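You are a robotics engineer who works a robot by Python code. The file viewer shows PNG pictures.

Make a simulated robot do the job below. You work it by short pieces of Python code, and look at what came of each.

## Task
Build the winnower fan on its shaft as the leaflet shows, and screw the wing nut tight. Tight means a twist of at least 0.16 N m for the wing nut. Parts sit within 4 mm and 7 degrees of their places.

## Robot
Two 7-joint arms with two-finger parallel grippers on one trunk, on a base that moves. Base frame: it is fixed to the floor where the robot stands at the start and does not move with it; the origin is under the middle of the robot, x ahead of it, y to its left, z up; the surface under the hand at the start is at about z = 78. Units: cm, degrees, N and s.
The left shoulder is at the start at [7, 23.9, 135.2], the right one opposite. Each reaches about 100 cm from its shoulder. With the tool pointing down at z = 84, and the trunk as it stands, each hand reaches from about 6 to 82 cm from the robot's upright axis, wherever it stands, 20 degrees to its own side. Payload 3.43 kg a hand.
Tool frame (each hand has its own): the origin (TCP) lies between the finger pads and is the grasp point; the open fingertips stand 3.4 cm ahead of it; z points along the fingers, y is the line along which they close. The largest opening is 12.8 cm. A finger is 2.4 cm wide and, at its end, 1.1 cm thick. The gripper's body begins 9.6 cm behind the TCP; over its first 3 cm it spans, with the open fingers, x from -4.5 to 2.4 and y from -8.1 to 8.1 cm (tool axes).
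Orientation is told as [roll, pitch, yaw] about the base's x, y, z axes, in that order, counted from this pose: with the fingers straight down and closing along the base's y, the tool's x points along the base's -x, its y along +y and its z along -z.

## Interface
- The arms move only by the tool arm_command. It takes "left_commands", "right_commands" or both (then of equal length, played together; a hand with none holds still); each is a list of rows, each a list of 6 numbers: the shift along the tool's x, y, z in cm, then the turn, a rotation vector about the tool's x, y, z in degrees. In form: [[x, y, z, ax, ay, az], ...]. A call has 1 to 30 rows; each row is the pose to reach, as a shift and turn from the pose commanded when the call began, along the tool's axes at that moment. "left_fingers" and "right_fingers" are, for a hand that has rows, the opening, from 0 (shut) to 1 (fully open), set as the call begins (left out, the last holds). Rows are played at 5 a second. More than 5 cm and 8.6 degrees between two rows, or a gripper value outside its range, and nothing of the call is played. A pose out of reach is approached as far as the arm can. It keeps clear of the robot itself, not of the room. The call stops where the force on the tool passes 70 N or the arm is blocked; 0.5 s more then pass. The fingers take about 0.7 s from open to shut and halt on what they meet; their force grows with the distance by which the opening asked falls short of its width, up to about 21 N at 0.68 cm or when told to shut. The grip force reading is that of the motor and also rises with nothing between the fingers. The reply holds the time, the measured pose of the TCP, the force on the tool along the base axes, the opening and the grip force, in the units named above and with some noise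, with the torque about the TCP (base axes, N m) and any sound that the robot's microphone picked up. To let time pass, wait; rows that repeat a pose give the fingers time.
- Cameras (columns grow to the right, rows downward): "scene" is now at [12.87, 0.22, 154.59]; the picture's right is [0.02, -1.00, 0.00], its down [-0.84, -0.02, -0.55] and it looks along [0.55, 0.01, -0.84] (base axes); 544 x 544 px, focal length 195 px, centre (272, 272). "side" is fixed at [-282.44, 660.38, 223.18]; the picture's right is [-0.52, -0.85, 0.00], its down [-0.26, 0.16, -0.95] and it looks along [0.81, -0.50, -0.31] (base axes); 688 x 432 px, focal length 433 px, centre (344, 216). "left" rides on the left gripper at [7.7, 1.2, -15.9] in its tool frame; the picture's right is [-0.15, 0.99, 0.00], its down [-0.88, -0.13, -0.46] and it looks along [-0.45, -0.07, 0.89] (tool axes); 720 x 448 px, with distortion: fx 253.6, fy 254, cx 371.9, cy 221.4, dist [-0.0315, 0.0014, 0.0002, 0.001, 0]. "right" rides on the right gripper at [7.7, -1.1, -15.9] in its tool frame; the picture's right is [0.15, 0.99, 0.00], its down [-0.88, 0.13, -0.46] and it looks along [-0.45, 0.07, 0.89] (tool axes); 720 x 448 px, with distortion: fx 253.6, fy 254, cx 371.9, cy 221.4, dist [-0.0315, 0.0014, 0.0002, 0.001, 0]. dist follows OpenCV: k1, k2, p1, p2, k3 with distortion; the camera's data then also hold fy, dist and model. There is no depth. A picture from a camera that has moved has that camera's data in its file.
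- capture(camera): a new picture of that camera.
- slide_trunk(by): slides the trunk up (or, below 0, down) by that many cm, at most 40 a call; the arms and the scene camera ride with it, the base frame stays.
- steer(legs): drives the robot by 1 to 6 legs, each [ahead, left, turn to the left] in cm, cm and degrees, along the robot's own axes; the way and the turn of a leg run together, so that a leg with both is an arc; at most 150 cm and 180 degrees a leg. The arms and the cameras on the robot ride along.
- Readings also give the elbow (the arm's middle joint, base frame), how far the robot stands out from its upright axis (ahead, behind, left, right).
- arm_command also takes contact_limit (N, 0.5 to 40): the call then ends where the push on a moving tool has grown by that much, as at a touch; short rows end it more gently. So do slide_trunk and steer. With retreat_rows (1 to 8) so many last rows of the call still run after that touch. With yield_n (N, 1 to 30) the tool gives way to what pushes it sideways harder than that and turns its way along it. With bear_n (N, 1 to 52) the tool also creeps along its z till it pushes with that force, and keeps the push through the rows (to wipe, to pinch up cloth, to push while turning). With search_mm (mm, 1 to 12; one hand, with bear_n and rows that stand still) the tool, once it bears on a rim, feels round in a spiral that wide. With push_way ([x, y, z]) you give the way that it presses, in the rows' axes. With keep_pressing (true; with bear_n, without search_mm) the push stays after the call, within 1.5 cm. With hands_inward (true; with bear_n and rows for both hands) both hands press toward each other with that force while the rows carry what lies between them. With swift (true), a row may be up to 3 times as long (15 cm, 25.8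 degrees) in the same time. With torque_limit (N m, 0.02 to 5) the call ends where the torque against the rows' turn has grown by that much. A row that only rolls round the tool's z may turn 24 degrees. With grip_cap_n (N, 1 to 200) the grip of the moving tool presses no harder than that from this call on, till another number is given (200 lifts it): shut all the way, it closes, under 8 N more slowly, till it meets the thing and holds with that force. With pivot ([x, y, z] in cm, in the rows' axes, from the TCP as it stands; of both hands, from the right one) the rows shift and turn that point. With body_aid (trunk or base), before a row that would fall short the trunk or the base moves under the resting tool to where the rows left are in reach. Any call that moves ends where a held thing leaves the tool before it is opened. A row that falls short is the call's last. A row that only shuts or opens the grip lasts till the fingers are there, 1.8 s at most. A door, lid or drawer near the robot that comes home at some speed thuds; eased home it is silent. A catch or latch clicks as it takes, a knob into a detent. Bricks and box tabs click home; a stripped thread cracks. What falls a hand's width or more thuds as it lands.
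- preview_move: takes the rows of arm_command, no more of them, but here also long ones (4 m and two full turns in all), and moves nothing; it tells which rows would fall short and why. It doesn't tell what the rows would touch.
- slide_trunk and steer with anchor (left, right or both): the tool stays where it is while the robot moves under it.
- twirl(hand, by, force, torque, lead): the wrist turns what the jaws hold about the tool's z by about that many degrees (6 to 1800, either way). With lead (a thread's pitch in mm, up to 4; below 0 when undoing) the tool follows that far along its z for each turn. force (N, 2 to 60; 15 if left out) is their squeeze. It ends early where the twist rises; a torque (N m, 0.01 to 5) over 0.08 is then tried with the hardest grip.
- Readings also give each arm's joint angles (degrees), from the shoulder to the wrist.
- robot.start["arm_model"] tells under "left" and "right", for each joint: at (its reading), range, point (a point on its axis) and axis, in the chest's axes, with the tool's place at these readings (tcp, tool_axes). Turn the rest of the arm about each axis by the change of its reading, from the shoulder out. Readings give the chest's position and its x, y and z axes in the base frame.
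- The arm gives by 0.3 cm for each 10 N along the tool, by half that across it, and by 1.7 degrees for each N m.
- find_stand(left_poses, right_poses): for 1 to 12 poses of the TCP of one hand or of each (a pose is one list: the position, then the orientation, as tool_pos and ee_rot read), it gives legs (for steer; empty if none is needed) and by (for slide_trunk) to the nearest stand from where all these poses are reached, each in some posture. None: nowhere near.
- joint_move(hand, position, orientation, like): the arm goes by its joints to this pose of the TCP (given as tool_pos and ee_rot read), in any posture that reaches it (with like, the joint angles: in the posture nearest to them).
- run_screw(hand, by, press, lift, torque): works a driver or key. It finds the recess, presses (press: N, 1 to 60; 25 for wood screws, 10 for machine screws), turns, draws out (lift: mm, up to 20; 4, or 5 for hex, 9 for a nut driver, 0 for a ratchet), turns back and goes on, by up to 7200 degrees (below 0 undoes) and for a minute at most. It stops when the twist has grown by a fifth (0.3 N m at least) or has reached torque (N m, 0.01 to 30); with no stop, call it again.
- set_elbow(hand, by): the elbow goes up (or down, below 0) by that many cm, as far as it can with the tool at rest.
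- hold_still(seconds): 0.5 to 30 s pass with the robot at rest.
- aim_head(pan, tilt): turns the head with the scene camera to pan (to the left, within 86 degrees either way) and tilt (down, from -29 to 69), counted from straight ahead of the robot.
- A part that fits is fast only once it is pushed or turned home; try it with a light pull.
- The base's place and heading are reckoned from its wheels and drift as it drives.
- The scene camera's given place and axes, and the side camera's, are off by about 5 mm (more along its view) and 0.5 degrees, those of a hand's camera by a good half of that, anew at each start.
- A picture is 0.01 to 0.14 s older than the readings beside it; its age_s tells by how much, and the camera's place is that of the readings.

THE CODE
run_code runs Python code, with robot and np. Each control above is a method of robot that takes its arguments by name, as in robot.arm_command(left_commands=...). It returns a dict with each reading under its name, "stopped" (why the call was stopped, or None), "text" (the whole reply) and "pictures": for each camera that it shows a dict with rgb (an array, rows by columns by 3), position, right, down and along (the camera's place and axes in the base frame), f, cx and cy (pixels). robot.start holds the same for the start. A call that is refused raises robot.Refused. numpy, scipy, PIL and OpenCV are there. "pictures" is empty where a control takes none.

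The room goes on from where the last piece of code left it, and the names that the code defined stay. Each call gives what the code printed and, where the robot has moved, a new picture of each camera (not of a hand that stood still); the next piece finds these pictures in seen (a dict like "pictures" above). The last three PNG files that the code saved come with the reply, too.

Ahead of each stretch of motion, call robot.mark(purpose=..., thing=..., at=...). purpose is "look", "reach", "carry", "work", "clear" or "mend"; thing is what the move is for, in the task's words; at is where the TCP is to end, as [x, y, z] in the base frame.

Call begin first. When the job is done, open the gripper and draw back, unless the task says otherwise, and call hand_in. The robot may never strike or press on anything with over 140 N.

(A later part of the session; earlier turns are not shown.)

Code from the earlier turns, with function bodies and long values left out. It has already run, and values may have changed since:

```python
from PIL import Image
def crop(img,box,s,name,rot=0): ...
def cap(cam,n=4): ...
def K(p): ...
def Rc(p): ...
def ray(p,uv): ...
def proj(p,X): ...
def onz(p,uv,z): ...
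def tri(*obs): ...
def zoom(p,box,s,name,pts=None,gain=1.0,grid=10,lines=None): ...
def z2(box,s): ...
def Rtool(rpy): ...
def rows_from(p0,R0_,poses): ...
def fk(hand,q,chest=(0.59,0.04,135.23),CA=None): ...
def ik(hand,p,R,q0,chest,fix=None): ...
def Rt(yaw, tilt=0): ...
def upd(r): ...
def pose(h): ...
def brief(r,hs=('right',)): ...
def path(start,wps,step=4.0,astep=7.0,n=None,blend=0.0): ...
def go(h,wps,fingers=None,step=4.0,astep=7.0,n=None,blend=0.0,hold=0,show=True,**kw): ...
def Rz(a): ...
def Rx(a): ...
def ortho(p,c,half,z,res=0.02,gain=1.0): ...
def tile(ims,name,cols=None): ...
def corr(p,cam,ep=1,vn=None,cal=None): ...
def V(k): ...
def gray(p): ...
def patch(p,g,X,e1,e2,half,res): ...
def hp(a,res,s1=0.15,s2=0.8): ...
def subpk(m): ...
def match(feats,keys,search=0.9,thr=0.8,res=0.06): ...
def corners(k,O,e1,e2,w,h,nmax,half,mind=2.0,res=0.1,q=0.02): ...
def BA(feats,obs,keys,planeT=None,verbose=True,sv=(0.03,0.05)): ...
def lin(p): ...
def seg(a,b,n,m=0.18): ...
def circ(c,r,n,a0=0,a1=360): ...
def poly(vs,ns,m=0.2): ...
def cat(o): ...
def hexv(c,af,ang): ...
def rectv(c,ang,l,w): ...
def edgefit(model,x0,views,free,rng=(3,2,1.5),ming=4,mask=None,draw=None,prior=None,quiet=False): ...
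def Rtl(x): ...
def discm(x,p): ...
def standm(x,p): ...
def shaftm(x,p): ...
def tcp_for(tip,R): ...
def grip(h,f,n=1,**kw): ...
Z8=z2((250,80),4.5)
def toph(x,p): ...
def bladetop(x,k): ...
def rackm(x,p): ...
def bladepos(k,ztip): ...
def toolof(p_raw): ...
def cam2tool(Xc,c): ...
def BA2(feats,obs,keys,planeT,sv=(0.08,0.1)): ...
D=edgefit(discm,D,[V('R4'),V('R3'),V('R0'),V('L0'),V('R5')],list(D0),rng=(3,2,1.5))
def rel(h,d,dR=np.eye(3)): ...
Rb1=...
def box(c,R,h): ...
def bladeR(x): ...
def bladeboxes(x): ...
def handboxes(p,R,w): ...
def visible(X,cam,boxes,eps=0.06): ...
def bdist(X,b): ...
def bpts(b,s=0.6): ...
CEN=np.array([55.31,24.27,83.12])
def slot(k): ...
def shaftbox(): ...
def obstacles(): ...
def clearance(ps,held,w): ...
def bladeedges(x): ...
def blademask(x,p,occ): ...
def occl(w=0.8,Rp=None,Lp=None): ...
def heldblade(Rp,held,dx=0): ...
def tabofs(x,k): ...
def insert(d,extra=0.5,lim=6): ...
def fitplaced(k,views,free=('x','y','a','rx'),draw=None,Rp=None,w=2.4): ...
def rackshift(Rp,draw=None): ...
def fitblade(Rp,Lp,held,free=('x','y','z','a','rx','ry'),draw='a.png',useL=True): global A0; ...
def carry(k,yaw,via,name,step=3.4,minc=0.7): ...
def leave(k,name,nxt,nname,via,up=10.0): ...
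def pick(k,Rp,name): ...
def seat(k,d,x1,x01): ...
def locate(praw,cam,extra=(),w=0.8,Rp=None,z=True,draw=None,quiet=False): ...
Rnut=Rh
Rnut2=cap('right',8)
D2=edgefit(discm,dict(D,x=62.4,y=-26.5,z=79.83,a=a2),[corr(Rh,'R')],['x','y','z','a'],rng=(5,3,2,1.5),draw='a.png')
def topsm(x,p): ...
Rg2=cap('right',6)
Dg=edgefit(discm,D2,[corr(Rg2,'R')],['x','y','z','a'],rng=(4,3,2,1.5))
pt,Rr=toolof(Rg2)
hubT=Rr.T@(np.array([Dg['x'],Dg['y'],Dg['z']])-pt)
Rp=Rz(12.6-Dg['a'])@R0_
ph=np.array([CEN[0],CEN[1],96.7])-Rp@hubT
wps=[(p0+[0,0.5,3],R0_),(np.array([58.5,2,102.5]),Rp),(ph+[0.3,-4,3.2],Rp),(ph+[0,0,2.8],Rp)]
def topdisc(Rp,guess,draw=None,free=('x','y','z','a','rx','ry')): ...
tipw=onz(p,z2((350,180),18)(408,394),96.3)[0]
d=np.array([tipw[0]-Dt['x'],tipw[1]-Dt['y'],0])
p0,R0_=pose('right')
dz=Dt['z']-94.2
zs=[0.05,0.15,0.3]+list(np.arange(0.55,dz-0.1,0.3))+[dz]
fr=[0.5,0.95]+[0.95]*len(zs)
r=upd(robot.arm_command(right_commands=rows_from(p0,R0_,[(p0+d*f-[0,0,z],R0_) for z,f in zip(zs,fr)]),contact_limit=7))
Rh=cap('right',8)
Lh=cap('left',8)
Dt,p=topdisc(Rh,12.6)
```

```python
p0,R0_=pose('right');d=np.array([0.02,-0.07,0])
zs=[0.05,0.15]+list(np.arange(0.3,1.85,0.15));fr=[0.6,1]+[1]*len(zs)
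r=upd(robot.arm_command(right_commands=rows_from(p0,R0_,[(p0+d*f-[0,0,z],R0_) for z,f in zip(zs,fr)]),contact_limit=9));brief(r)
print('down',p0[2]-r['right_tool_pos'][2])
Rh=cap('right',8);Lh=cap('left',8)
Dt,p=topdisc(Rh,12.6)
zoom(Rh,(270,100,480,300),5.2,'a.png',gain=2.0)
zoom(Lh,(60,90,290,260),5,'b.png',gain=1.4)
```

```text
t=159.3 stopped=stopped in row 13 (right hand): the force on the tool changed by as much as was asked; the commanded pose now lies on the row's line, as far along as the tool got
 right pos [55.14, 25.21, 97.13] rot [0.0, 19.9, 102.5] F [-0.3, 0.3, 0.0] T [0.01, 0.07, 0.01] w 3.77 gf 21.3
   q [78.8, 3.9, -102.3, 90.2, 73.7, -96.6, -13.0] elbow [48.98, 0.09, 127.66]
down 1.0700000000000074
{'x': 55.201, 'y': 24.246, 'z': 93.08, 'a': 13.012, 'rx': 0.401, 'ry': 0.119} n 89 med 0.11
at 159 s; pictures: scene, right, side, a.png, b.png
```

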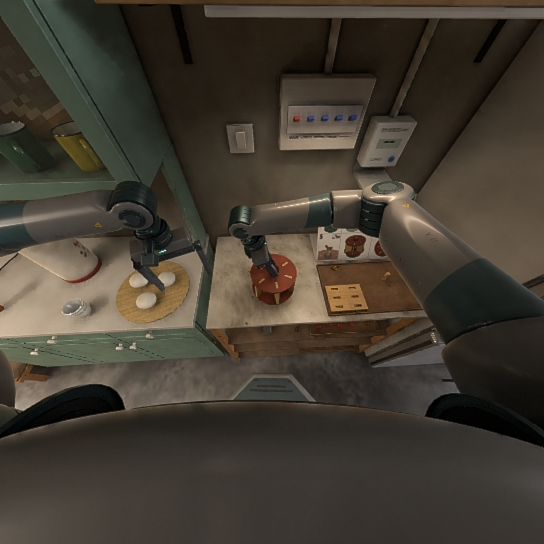

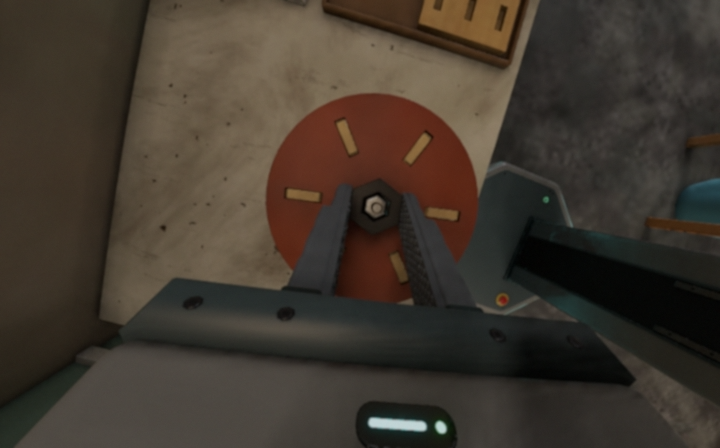

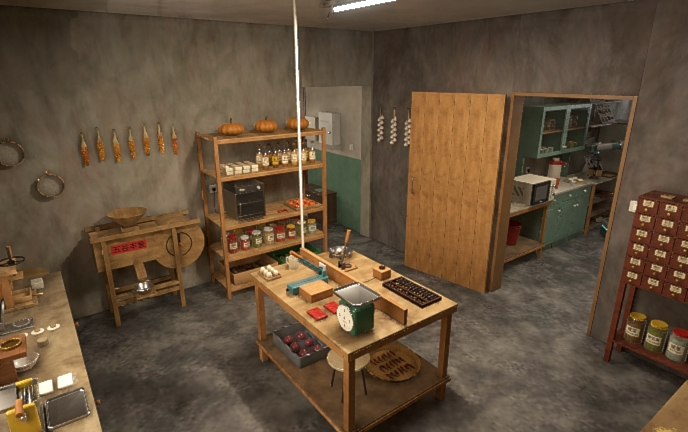

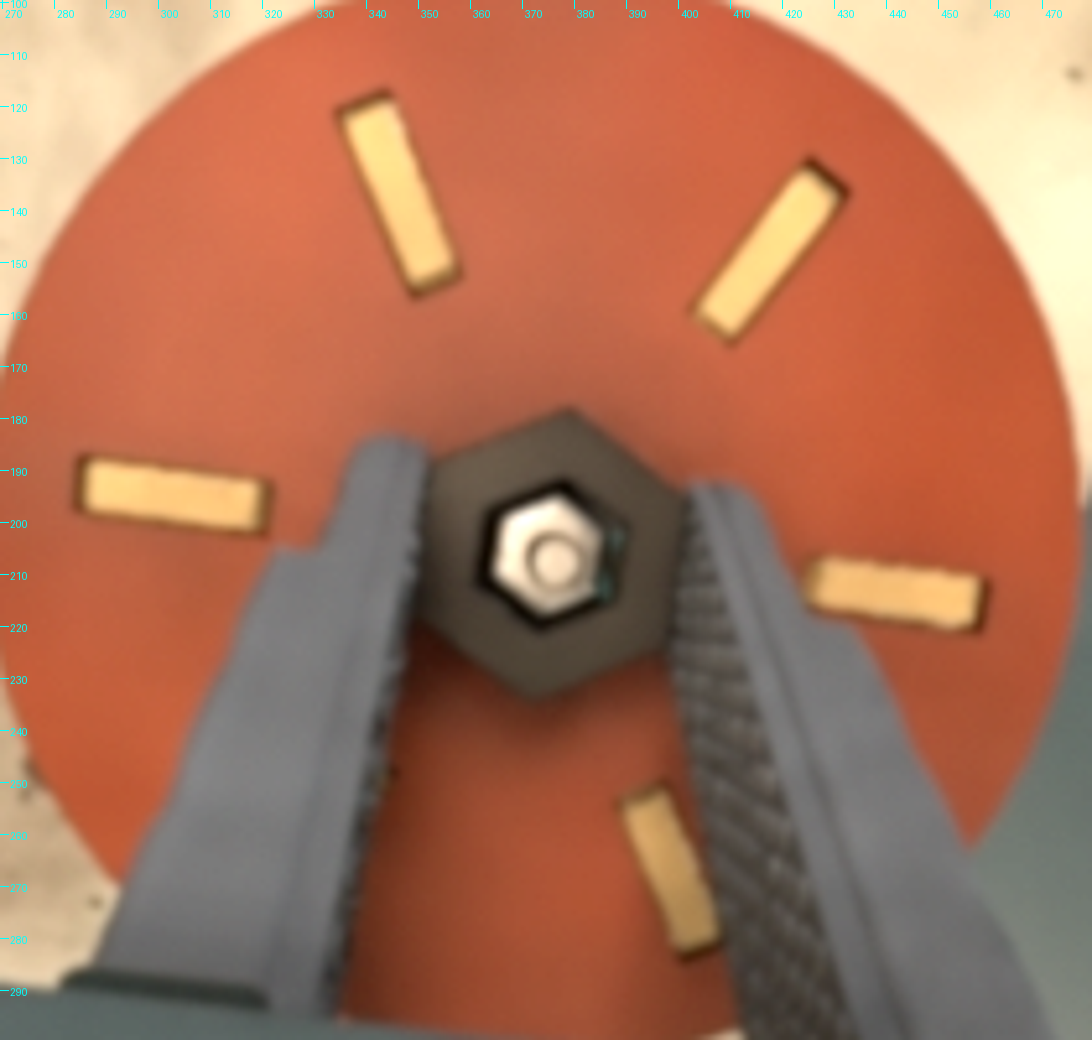

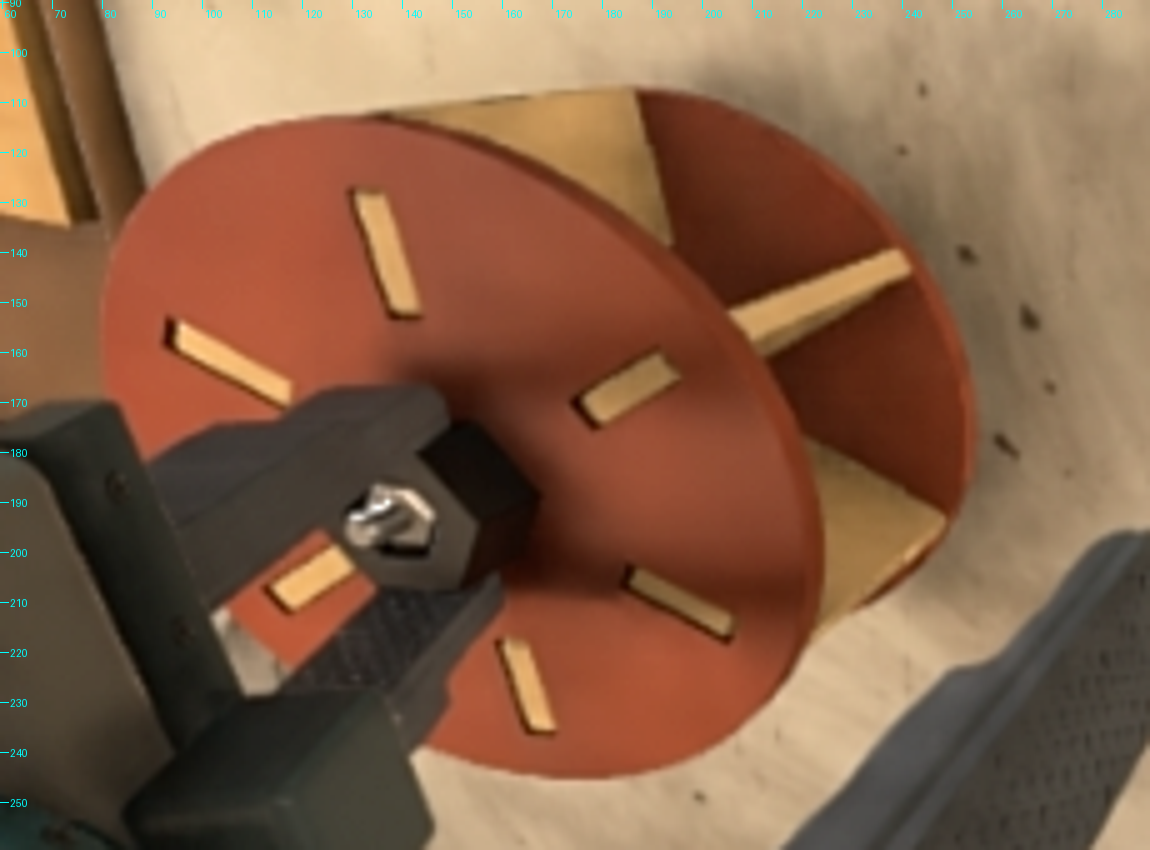

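```python
NV={'R12':V('R12'),'Rb1':corr(Rb1,'R'),'Rnut2':corr(Rnut2,'R'),'Rnut':corr(Rnut,'R'),'L0':V('L0'),'L1':V('L1'),'L12':V('L12'),'R3':V('R3'),'R0':V('R0')}
ims=[]
for k,p in NV.items():
    c=proj(p,[67.4,-4.9,79.8])[0];h=int(np.linalg.norm(proj(p,[67.4,-4.9+3.2,79.8])[0]-c)*1.0);h=max(h,16);c=c.astype(int)
    zoom(p,(c[0]-h,c[1]-h,c[0]+h,c[1]+h),420/(2*h),'/tmp/t.bmp',gain=1.8);ims.append(np.array(Image.open('/tmp/t.bmp').resize((420,420))));print(k,p['position'],c,h)
tile(ims,'a.png',3)
zoom(Rb1,(85,105,215,195),9,'b.png',gain=1.8)
```

```text
R12 [ 57.91 -10.4  110.78] [281 121] 27
Rb1 [ 57.82 -10.21 103.91] [256 126] 34
Rnut2 [ 58.78 -18.39 104.15] [260 208] 25
Rnut [ 58.59 -18.3  110.23] [278 188] 22
L0 [ 53.76  30.09 125.42] [204 198] 16
L1 [ 36.81  25.11 123.79] [179 212] 17
L12 [ 36.67  48.45 123.81] [ 55 180] 17
R3 [ 51.75 -14.23 122.06] [338 241] 17
R0 [ 41.09 -20.13 130.05] [420 231] 16
at 159 s; pictures: a.png, b.png
```

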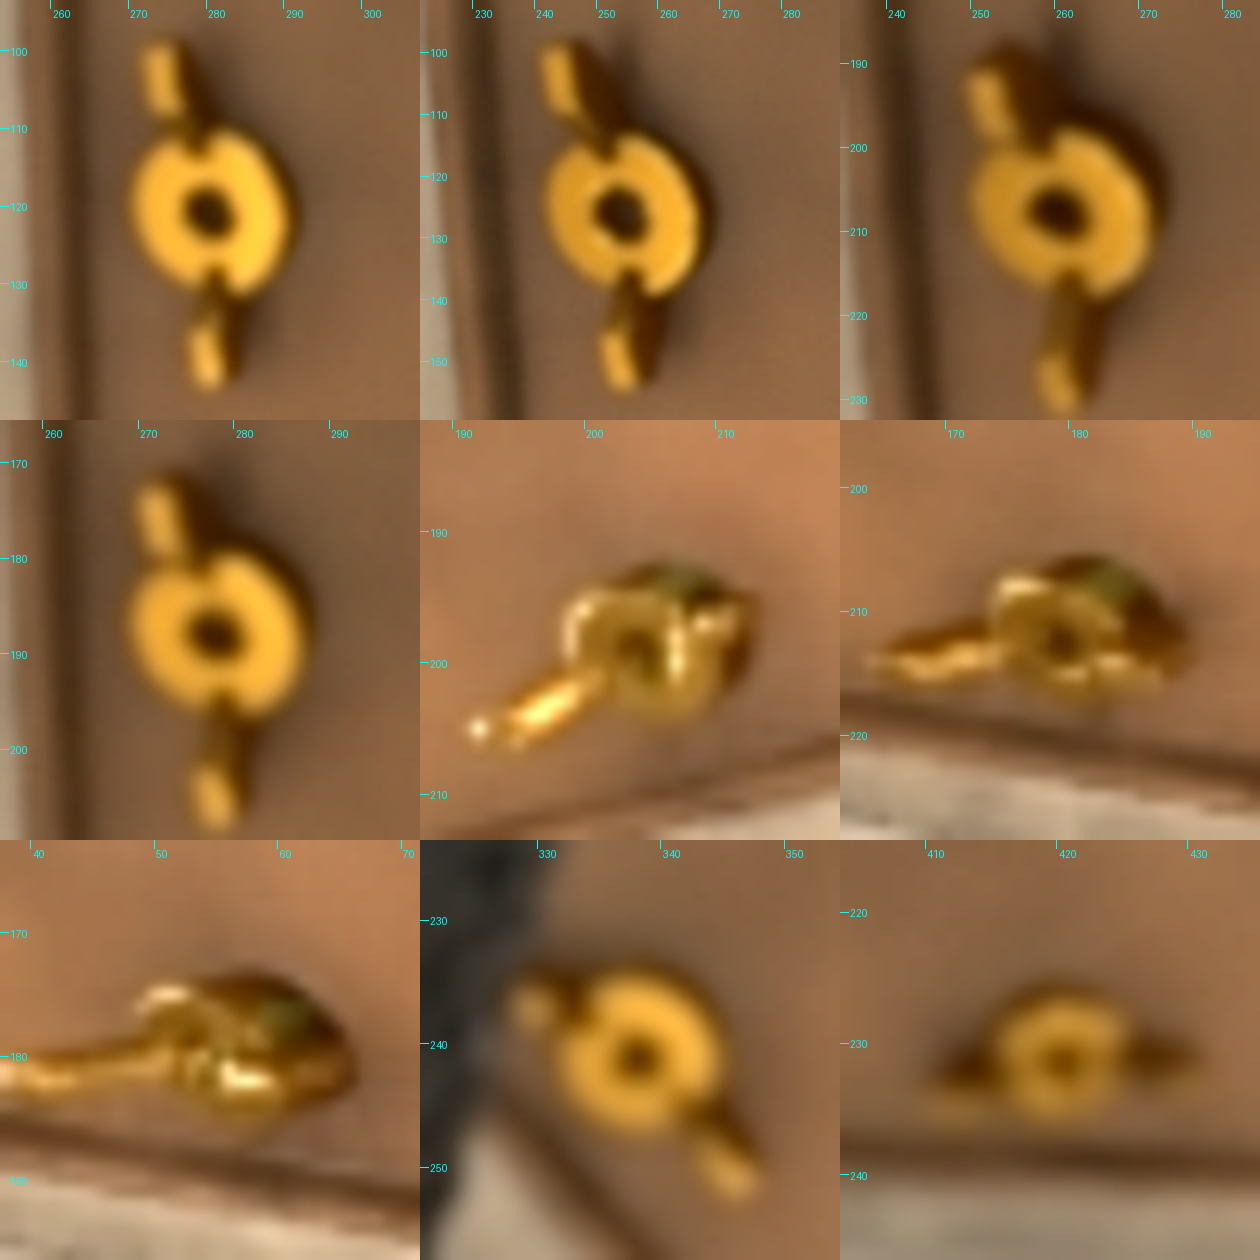

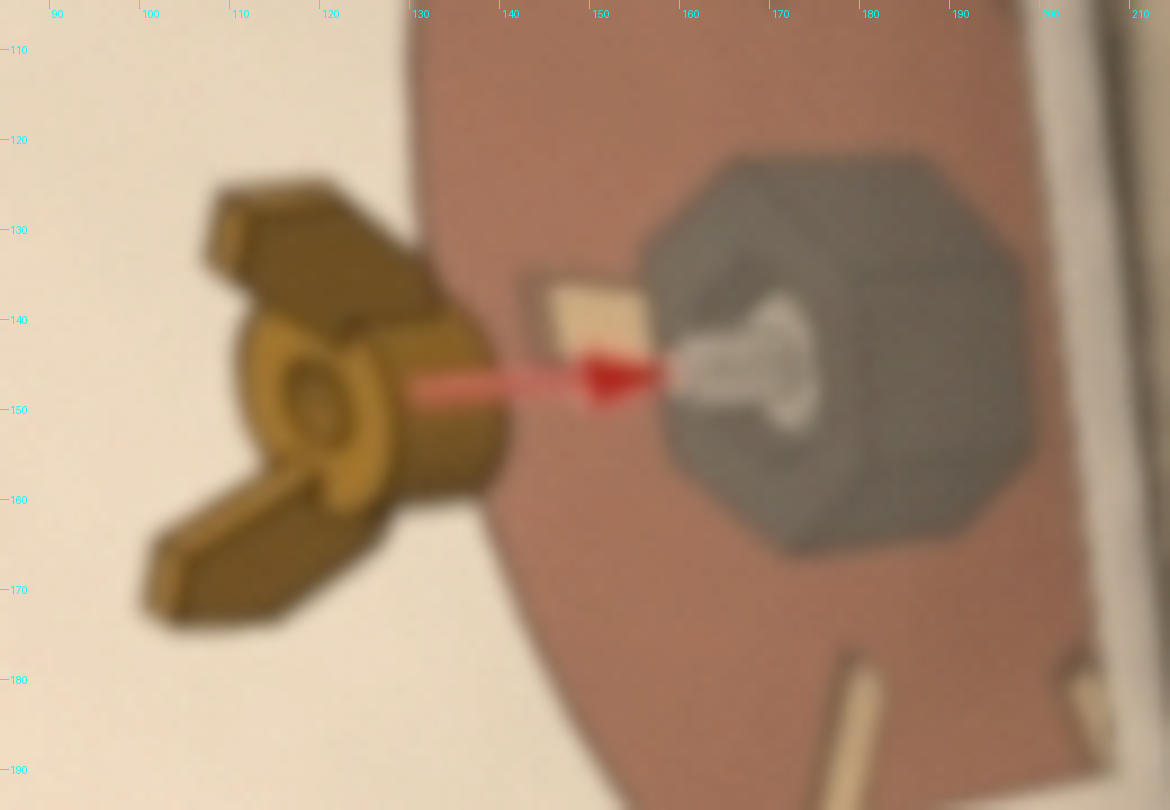

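```python
def tz(k,x,y):
    p=NV[k];c=proj(p,[67.4,-4.9,79.8])[0];h=max(int(np.linalg.norm(proj(p,[67.4,-4.9+3.2,79.8])[0]-c)),16);c=c.astype(int);s=420/(2*h)
    return (p,np.array([(x%420)/s+c[0]-h-.5,(y%420)/s+c[1]-h-.5]))
hole=tri(tz('R12',209,212),tz('Rb1',621,213),tz('Rnut2',1057,212),tz('Rnut',214,635),tz('R3',638,1057),tz('R0',1063,1061),tz('L0',634,655),tz('L1',1058,640));print(hole)
w1=tri(tz('R12',162,76),tz('Rb1',560,80),tz('Rnut2',990,102),tz('Rnut',160,520),tz('R3',532,1005),tz('L0',497,733),tz('L1',900,665));print(w1)
w2=tri(tz('R12',206,358),tz('Rb1',620,360),tz('Rnut2',1060,382),tz('Rnut',215,796),tz('R3',730,1172));print(w2)
dw=w2[0]-w1[0];print(np.linalg.norm(dw),np.degrees(np.arctan2(dw[1],dw[0])),(w1[0]+w2[0])/2)
print('ends',onz(NV['Rb1'],[tz('Rb1',555,47)[1],tz('Rb1',625,391)[1]],w1[0][2]))
print('boss',onz(NV['R12'],[tz('R12',132,205)[1],tz('R12',289,215)[1]],hole[0][2]))
```

```text
(array([67.43, -4.99, 79.92]), [array([ 0.2, -0.1]), array([1.2, 0.1]), array([-0.3,  0.7]), array([-0.1, -0.2]), array([-0.1, -0. ]), array([-0.2,  0.1]), array([ 0.3, -0.1]), array([-0.2,  0.2])])
(array([67.93, -6.76, 80.95]), [array([0.2, 0.3]), array([ 1.2, -0.1]), array([-0.5,  1. ]), array([-0.1,  0.1]), array([-0.7, -0.4]), array([ 0.4, -0.3]), array([-0.3,  0.3])])
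(array([67.06, -3.01, 80.6 ]), [array([0.2, 0.2]), array([1.2, 0.3]), array([-0.6,  0.4]), array([-0.4, -0.3]), array([-0.2, -0.1])])
3.8688731461362096 103.04373821486945 [67.49 -4.89 80.77]
ends [[68.11 -7.13 80.95]
 [66.93 -2.68 80.95]]
boss [[68.58 -4.8  79.92]
 [66.29 -5.22 79.92]]
at 159 s; pictures: none, as the robot has not moved
```

```python
p0,R0_=pose('right');Rn=Rt(193.5);pn=np.array([67.47,-4.95,86.6])
wps=[(p0+[0,0,5.5],R0_),(np.array([60,10,100.5]),Rt(140,8)),(np.array([66.5,-3.5,91.5]),Rt(188)),(pn+[0,0,2.5],Rn),(pn,Rn)]
ps=path((p0,R0_),wps,3.6,7.3,None,2.0)
pv=robot.preview_move(right_commands=rows_from(p0,R0_,ps+[(pn-[0,0,3.8],Rn)]))['text'];print(len(ps),pv)
assert 'every row' in pv
robot.mark(purpose='clear',thing='upper disc',at=[float(v) for v in p0+[0,0,5.5]])
r=grip('right',0.44)
Rtop=cap('right',8)
robot.mark(purpose='reach',thing='wing nut',at=[67.47,-4.95,82.85])
r=go('right',wps,step=3.6,astep=7.3,blend=2.0)
Rh=cap('right',8);Ltop=cap('left',8)
zoom(Rh,(320,130,440,250),9,'a.png',gain=2.0)
zoom(Ltop,(60,90,290,260),5,'b.png',gain=1.4)
```

```text
18 every row is in reach
t=159.9 stopped=None
 right pos [55.17, 25.2, 97.13] rot [0.1, 20.0, 102.5] F [-0.2, 0.0, -0.2] T [-0.02, 0.03, -0.02] w 5.68 gf 0.0
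   q [78.8, 3.8, -102.3, 90.1, 73.8, -96.6, -13.1] elbow [49.29, 0.28, 127.74]
t=164.4 stopped=None
 right pos [67.5, -5.06, 86.73] rot [-0.3, 0.1, -166.5] F [-0.7, -0.7, -0.4] T [-0.01, 0.01, -0.03] w 5.68 gf 0.1
   q [73.4, 35.8, -103.5, 73.3, 82.9, -63.7, -152.4] elbow [42.14, -22.77, 125.36]
at 164 s; pictures: scene, right, side, a.png, b.png
```

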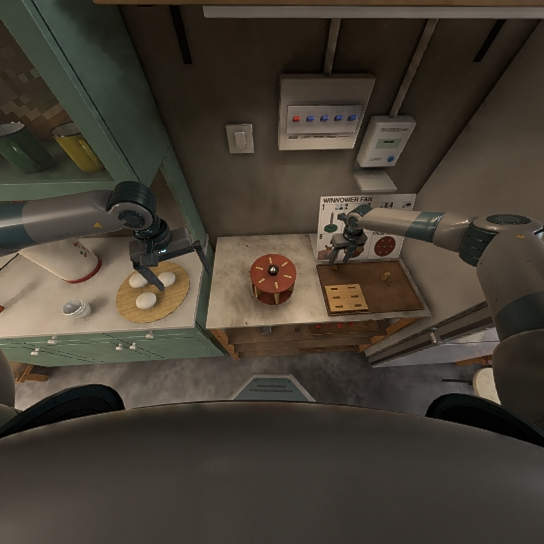

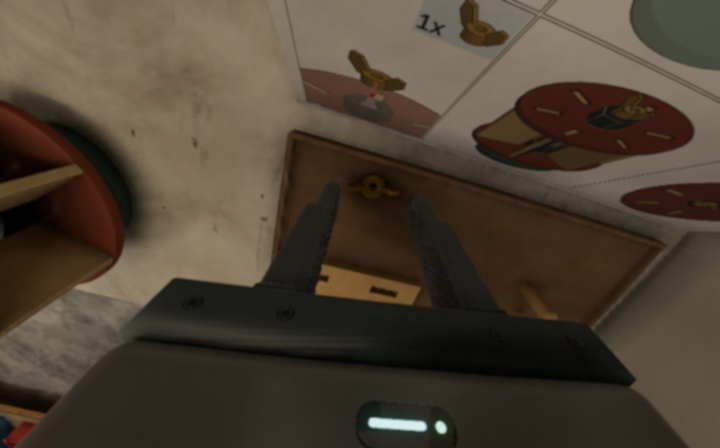

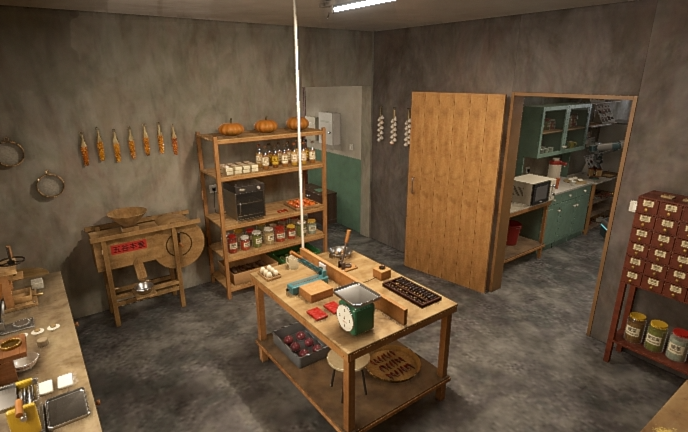

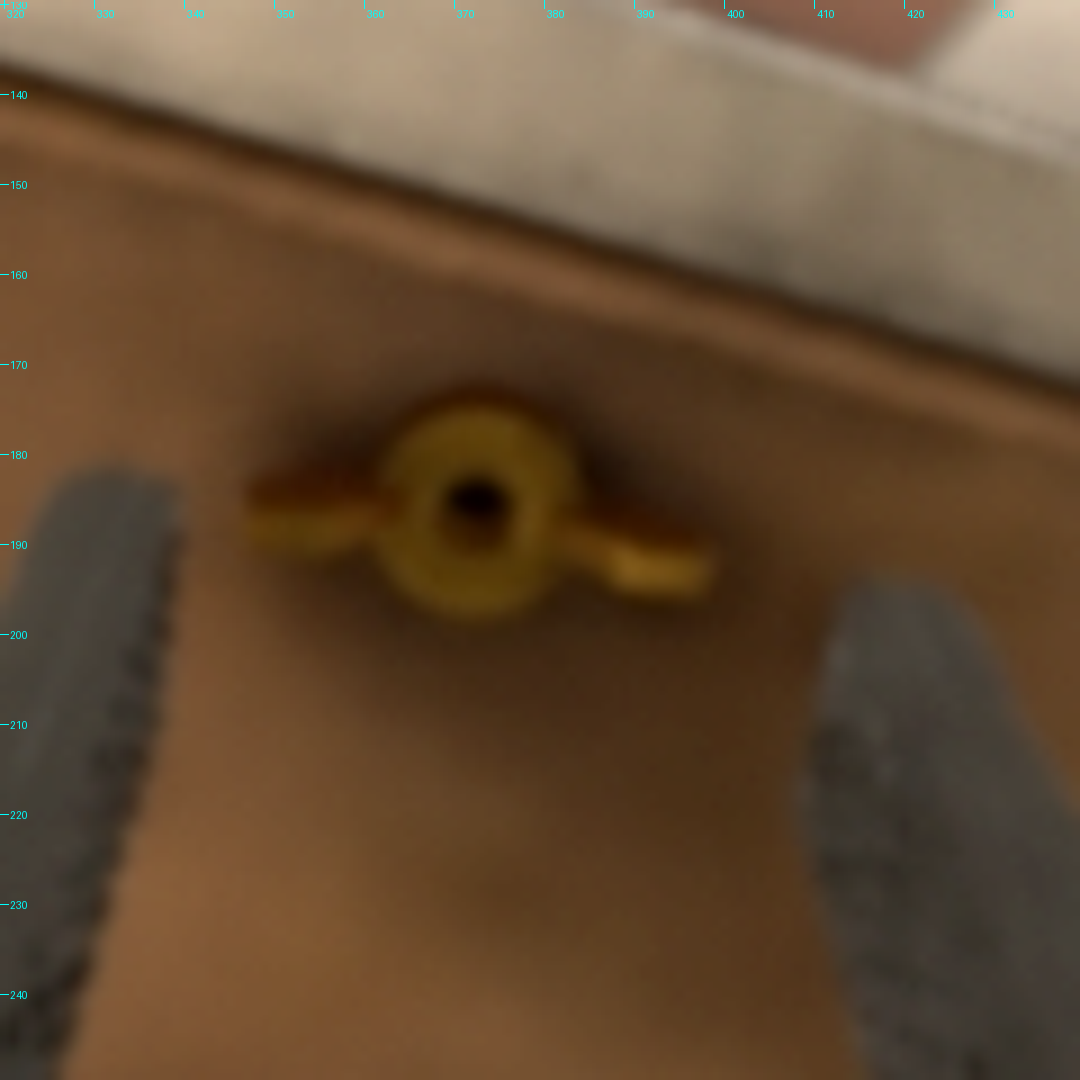

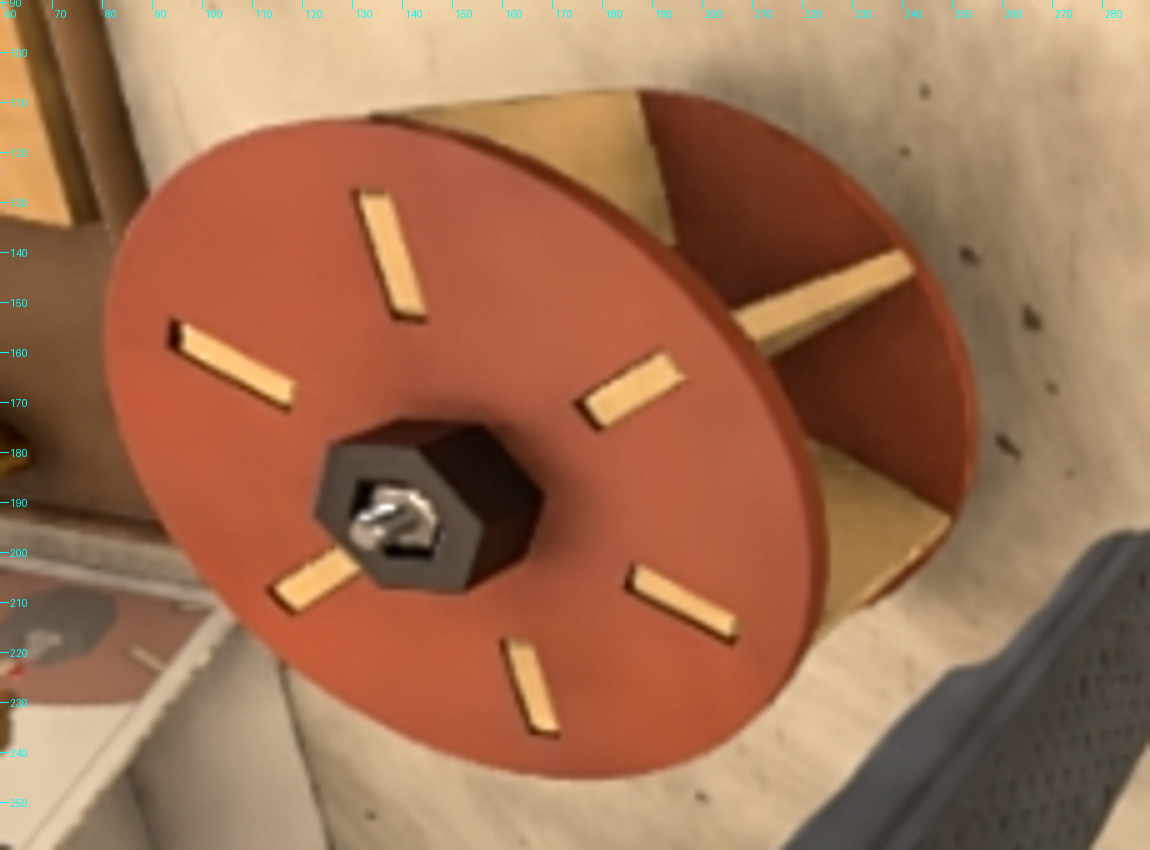

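```python
p=corr(Rh,'R');Zn=z2((320,130),9)
print(tri((p,Zn(477,514)),tz('R12',209,212),tz('Rnut2',1057,212),tz('Rnut',214,635),tz('L0',634,655),tz('L1',1058,640)))
c=onz(p,Zn(477,514),79.92)[0];e=onz(p,[Zn(243,530),Zn(712,581)],80.9);print(c,e,np.linalg.norm(e[1]-e[0]),np.degrees(np.arctan2(*(e[0]-e[1])[1::-1])),e.mean(0))
pt,Rr=toolof(Rh);cn=(c+e.mean(0))/2
d=np.array([cn[0],cn[1],82.8])-pt;print(pt,d)
assert np.hypot(*d[:2])<0.5
r=go('right',[rel('right',d*[1,1,0.4]),rel('right',d)],step=0.9,contact_limit=4)
Rn1=cap('right',8)
zoom(Rn1,(320,145,440,265),9,'a.png',gain=2.2,lines=[proj(corr(Rn1,'R'),toolof(Rn1)[0]+np.array([[0,-2.3,1.9],[0,2.3,1.9]])@toolof(Rn1)[1].T)])
```

```text
(array([67.46, -4.98, 79.85]), [array([0.6, 1.3]), array([ 0.2, -0.1]), array([-0.3,  0.5]), array([-0.2, -0.4]), array([ 0.6, -0.1]), array([0.1, 0.2])])
[67.58 -4.87 79.92] [[66.89 -2.67 80.9 ]
 [68.13 -7.16 80.9 ]] 4.649768823057366 105.43117425386798 [67.51 -4.91 80.9 ]
[67.58 -5.04 86.68] [-0.03  0.15 -3.88]
t=166.6 stopped=None
 right pos [67.51, -4.83, 82.6] rot [-0.3, 0.1, -166.5] F [0.4, 0.1, -0.1] T [-0.01, 0.02, -0.04] w 5.68 gf 0.1
   q [70.5, 33.5, -104.6, 68.8, 82.9, -60.3, -153.8] elbow [42.48, -21.42, 123.2]
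at 167 s; pictures: scene, right, side, a.png
```

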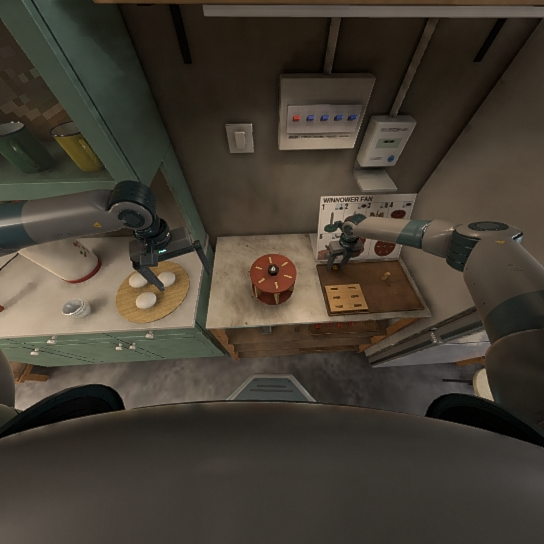

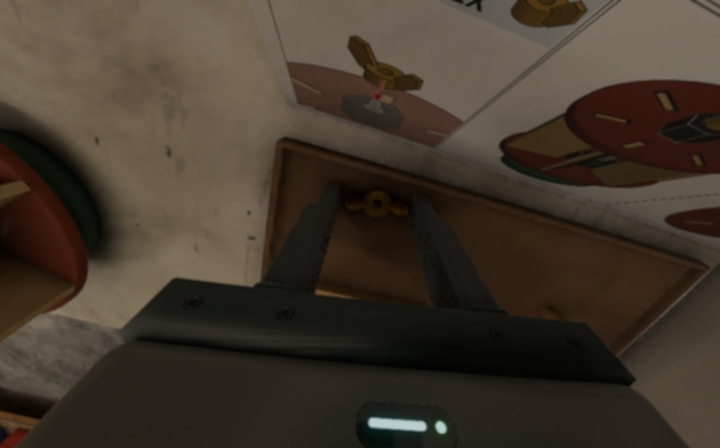

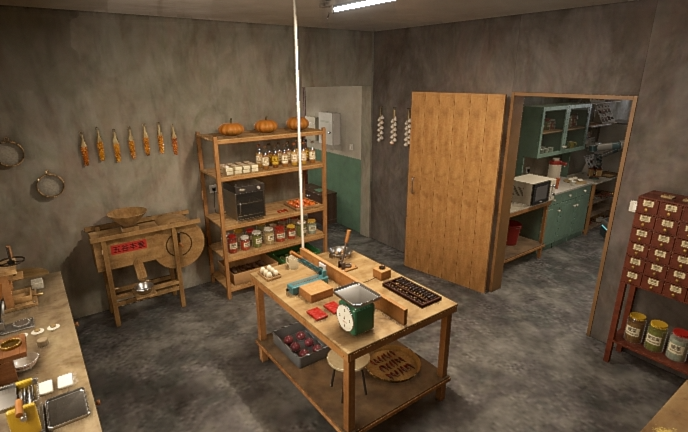

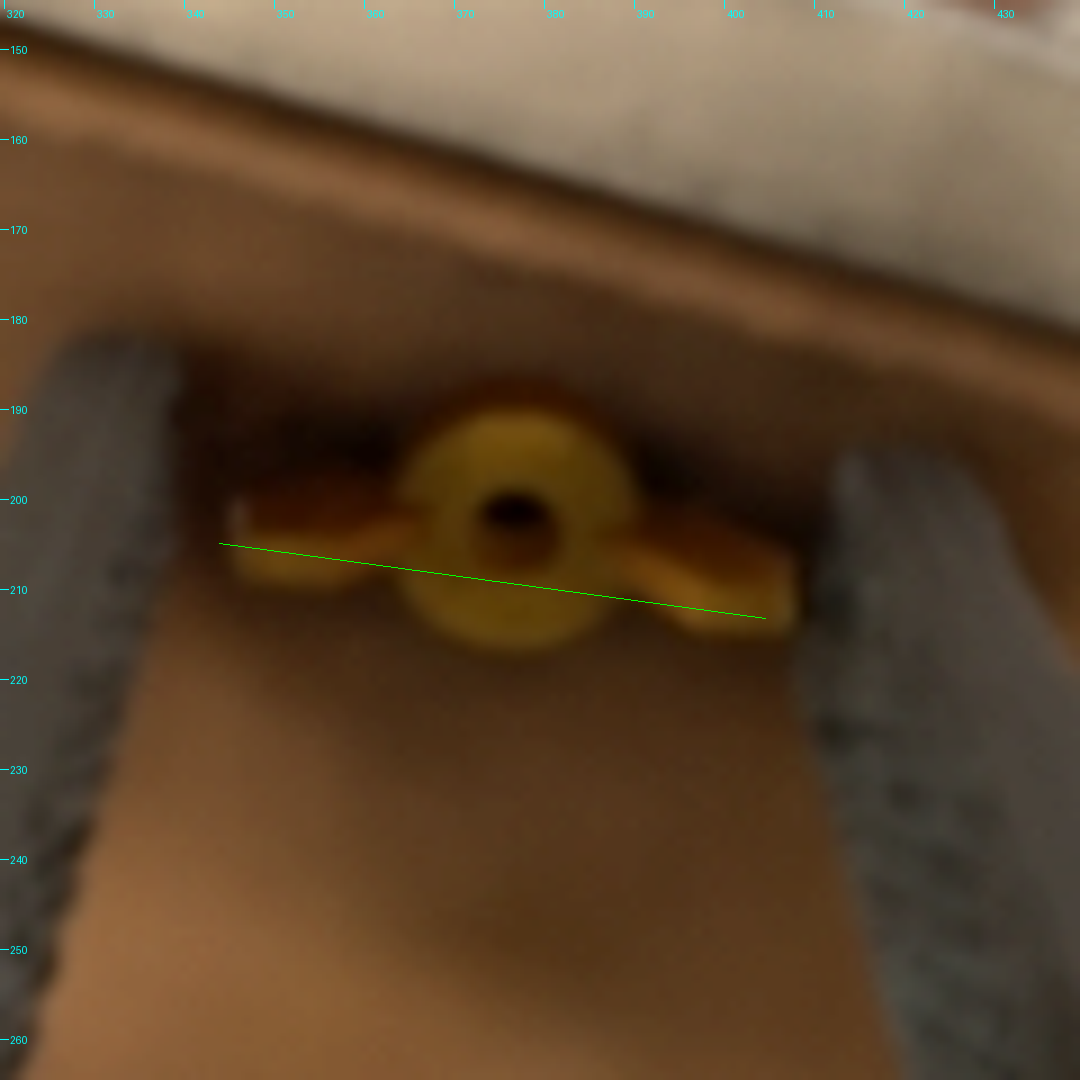

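```python
r=grip('right',0.0)
Rn2=cap('right',8)
zoom(Rn2,(320,145,440,265),9,'a.png',gain=2.2,lines=[proj(corr(Rn2,'R'),toolof(Rn2)[0]+np.array([[0,-2.3,1.7],[0,2.3,1.7]])@toolof(Rn2)[1].T)])
```

```text
t=167.5 stopped=None
 right pos [67.53, -4.8, 82.58] rot [-0.2, 0.0, -166.5] F [-0.1, 0.0, -0.2] T [0.03, 0.02, 0.01] w 4.68 gf 21.0
   q [70.5, 33.3, -104.6, 68.6, 82.9, -60.5, -153.9] elbow [42.49, -21.3, 123.36]
at 168 s; pictures: scene, right, side, a.png
```

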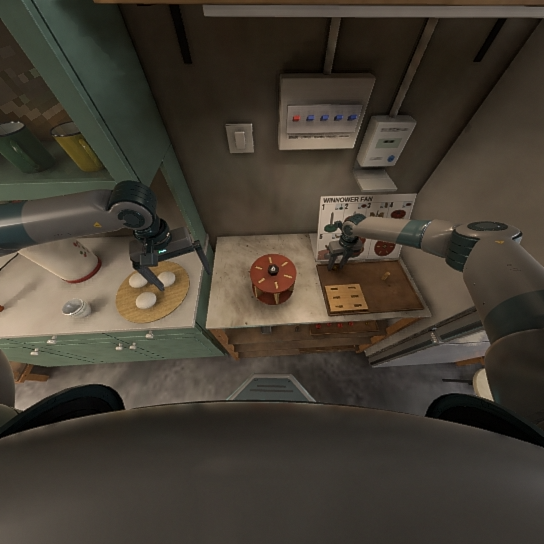

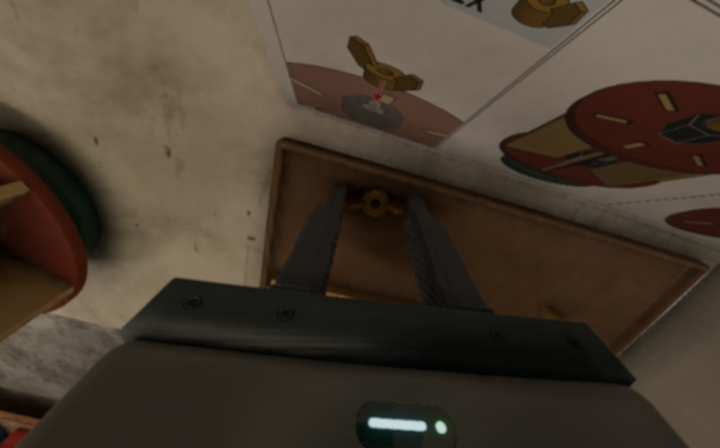

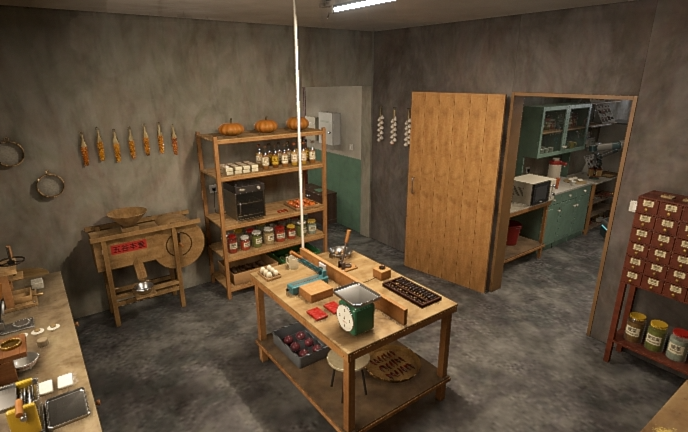

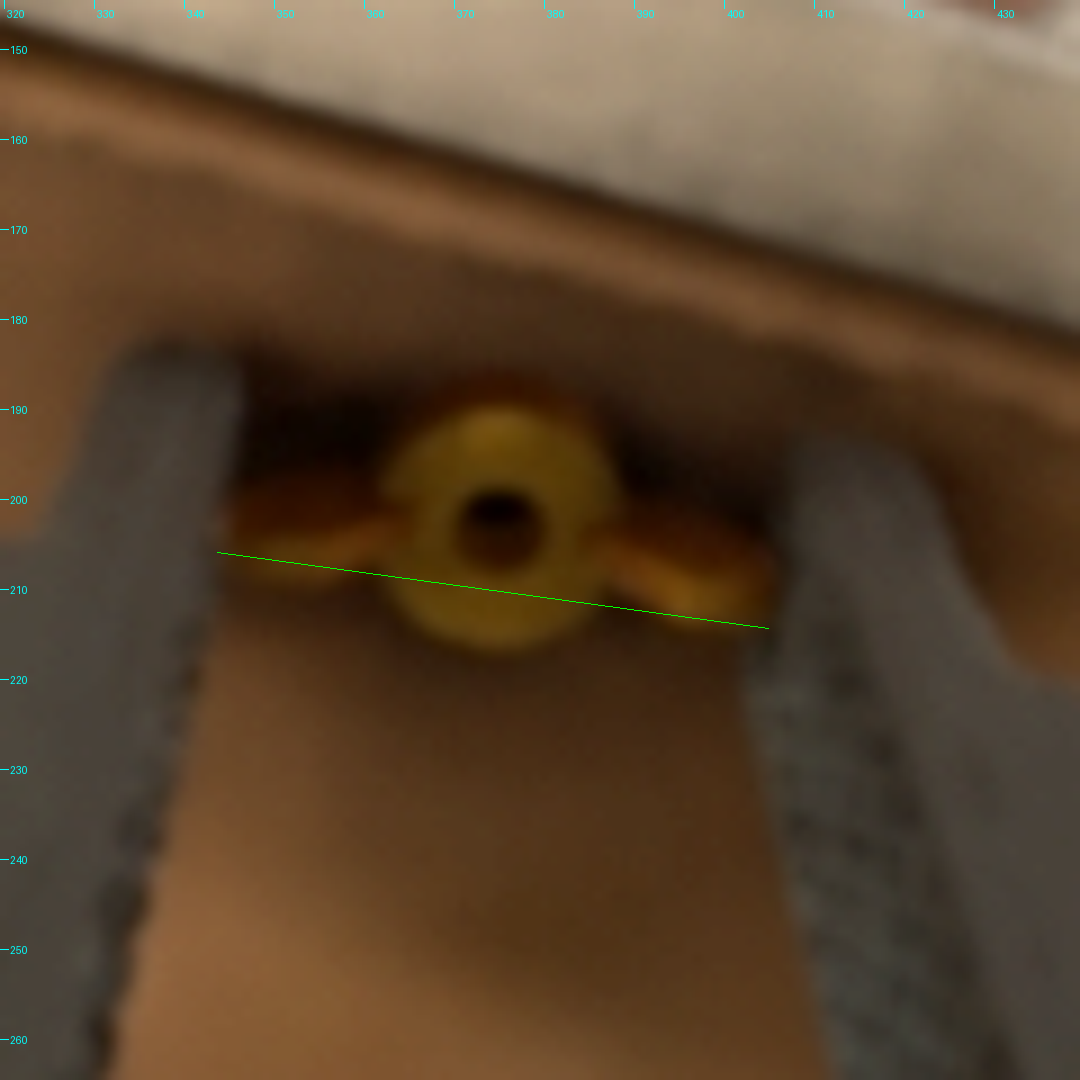

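```python
NZ=pose('right')[0][2]-78.85;print(NZ)
p0,R0_=pose('right');Rs=Rt(242);ph=np.array([CEN[0],CEN[1],96.3+1.3+NZ])
wps=[(p0+[0,0,4],R0_),(np.array([61.5,9,101.5]),Rt(213)),(ph+[0.8,-2.5,3],Rt(238)),(ph+[0,0,2.5],Rs),(ph,Rs)]
ps=path((p0,R0_),wps,3.2,7,None,1.8)
pv=robot.preview_move(right_commands=rows_from(p0,R0_,ps+[(ph,Rt(242-60*i)) for i in range(1,6)]+[(ph,Rt(242-325))]))['text'];print(len(ps),pv)
assert 'every row' in pv
robot.mark(purpose='carry',thing='wing nut',at=[float(v) for v in ph-[0,0,1.3]])
r=go('right',wps,step=3.2,blend=1.8)
Rh=cap('right',8);Lh=cap('left',8)
zoom(Rh,(300,120,450,270),7,'a.png',gain=2.0)
zoom(Lh,(60,120,200,260),7,'b.png',gain=1.4)
```

```text
3.730000000000004
16 right hand would fall short: row 20, 21, 22 (row 20: joint 7 at its end (1 is at the shoulder); short by 0.2 cm and 103.0 degrees; another posture of the arm reaches the last pose; with body_aid the robot looks for a place from which the rows are in reach)
Traceback (most recent call last):
  File "code62", line 7, in <module>
    assert 'every row' in pv
           ^^^^^^^^^^^^^^^^^
AssertionError
at 168 s; pictures: scene, side
```

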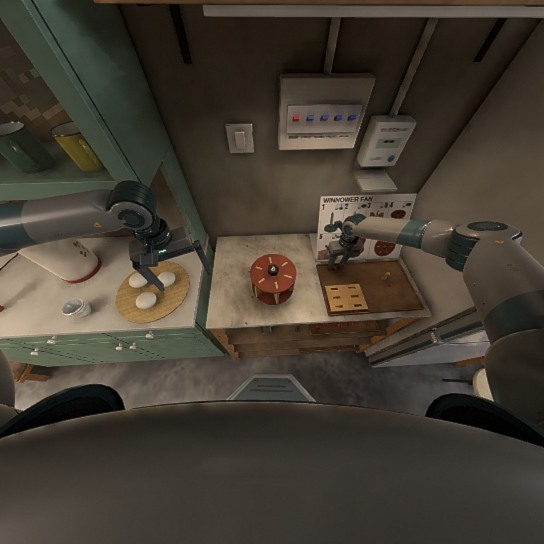

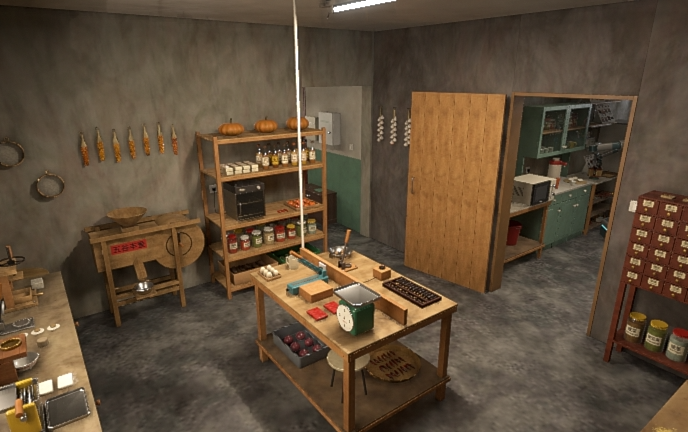

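```python
robot.mark(purpose='carry',thing='wing nut',at=[float(v) for v in ph-[0,0,1.3]])
r=go('right',wps,step=3.2,blend=1.8)
Rh=cap('right',8);Lh=cap('left',8)
zoom(Rh,(300,120,450,270),7,'a.png',gain=2.0)
zoom(Lh,(60,120,200,260),7,'b.png',gain=1.4)
print(robot.preview_move(right_commands=[[0,0,0,0,0,float(a)] for a in range(20,321,20)])['text'])
print([l for l in r['text'].split('\n') if 'allow' in l])
```

```text
t=172.0 stopped=None
 right pos [54.86, 23.84, 101.46] rot [0.0, 0.1, -118.2] F [0.0, 0.5, 0.2] T [0.0, 0.03, -0.02] w 4.68 gf 21.6
   q [86.8, 15.9, -103.3, 101.4, 83.7, -76.5, -154.9] elbow [49.58, -8.7, 133.06]
every row is in reach
["right joints allow a turn about the tool's z of: [340.0, -10.0]"]
at 172 s; pictures: scene, right, side, a.png, b.png
```

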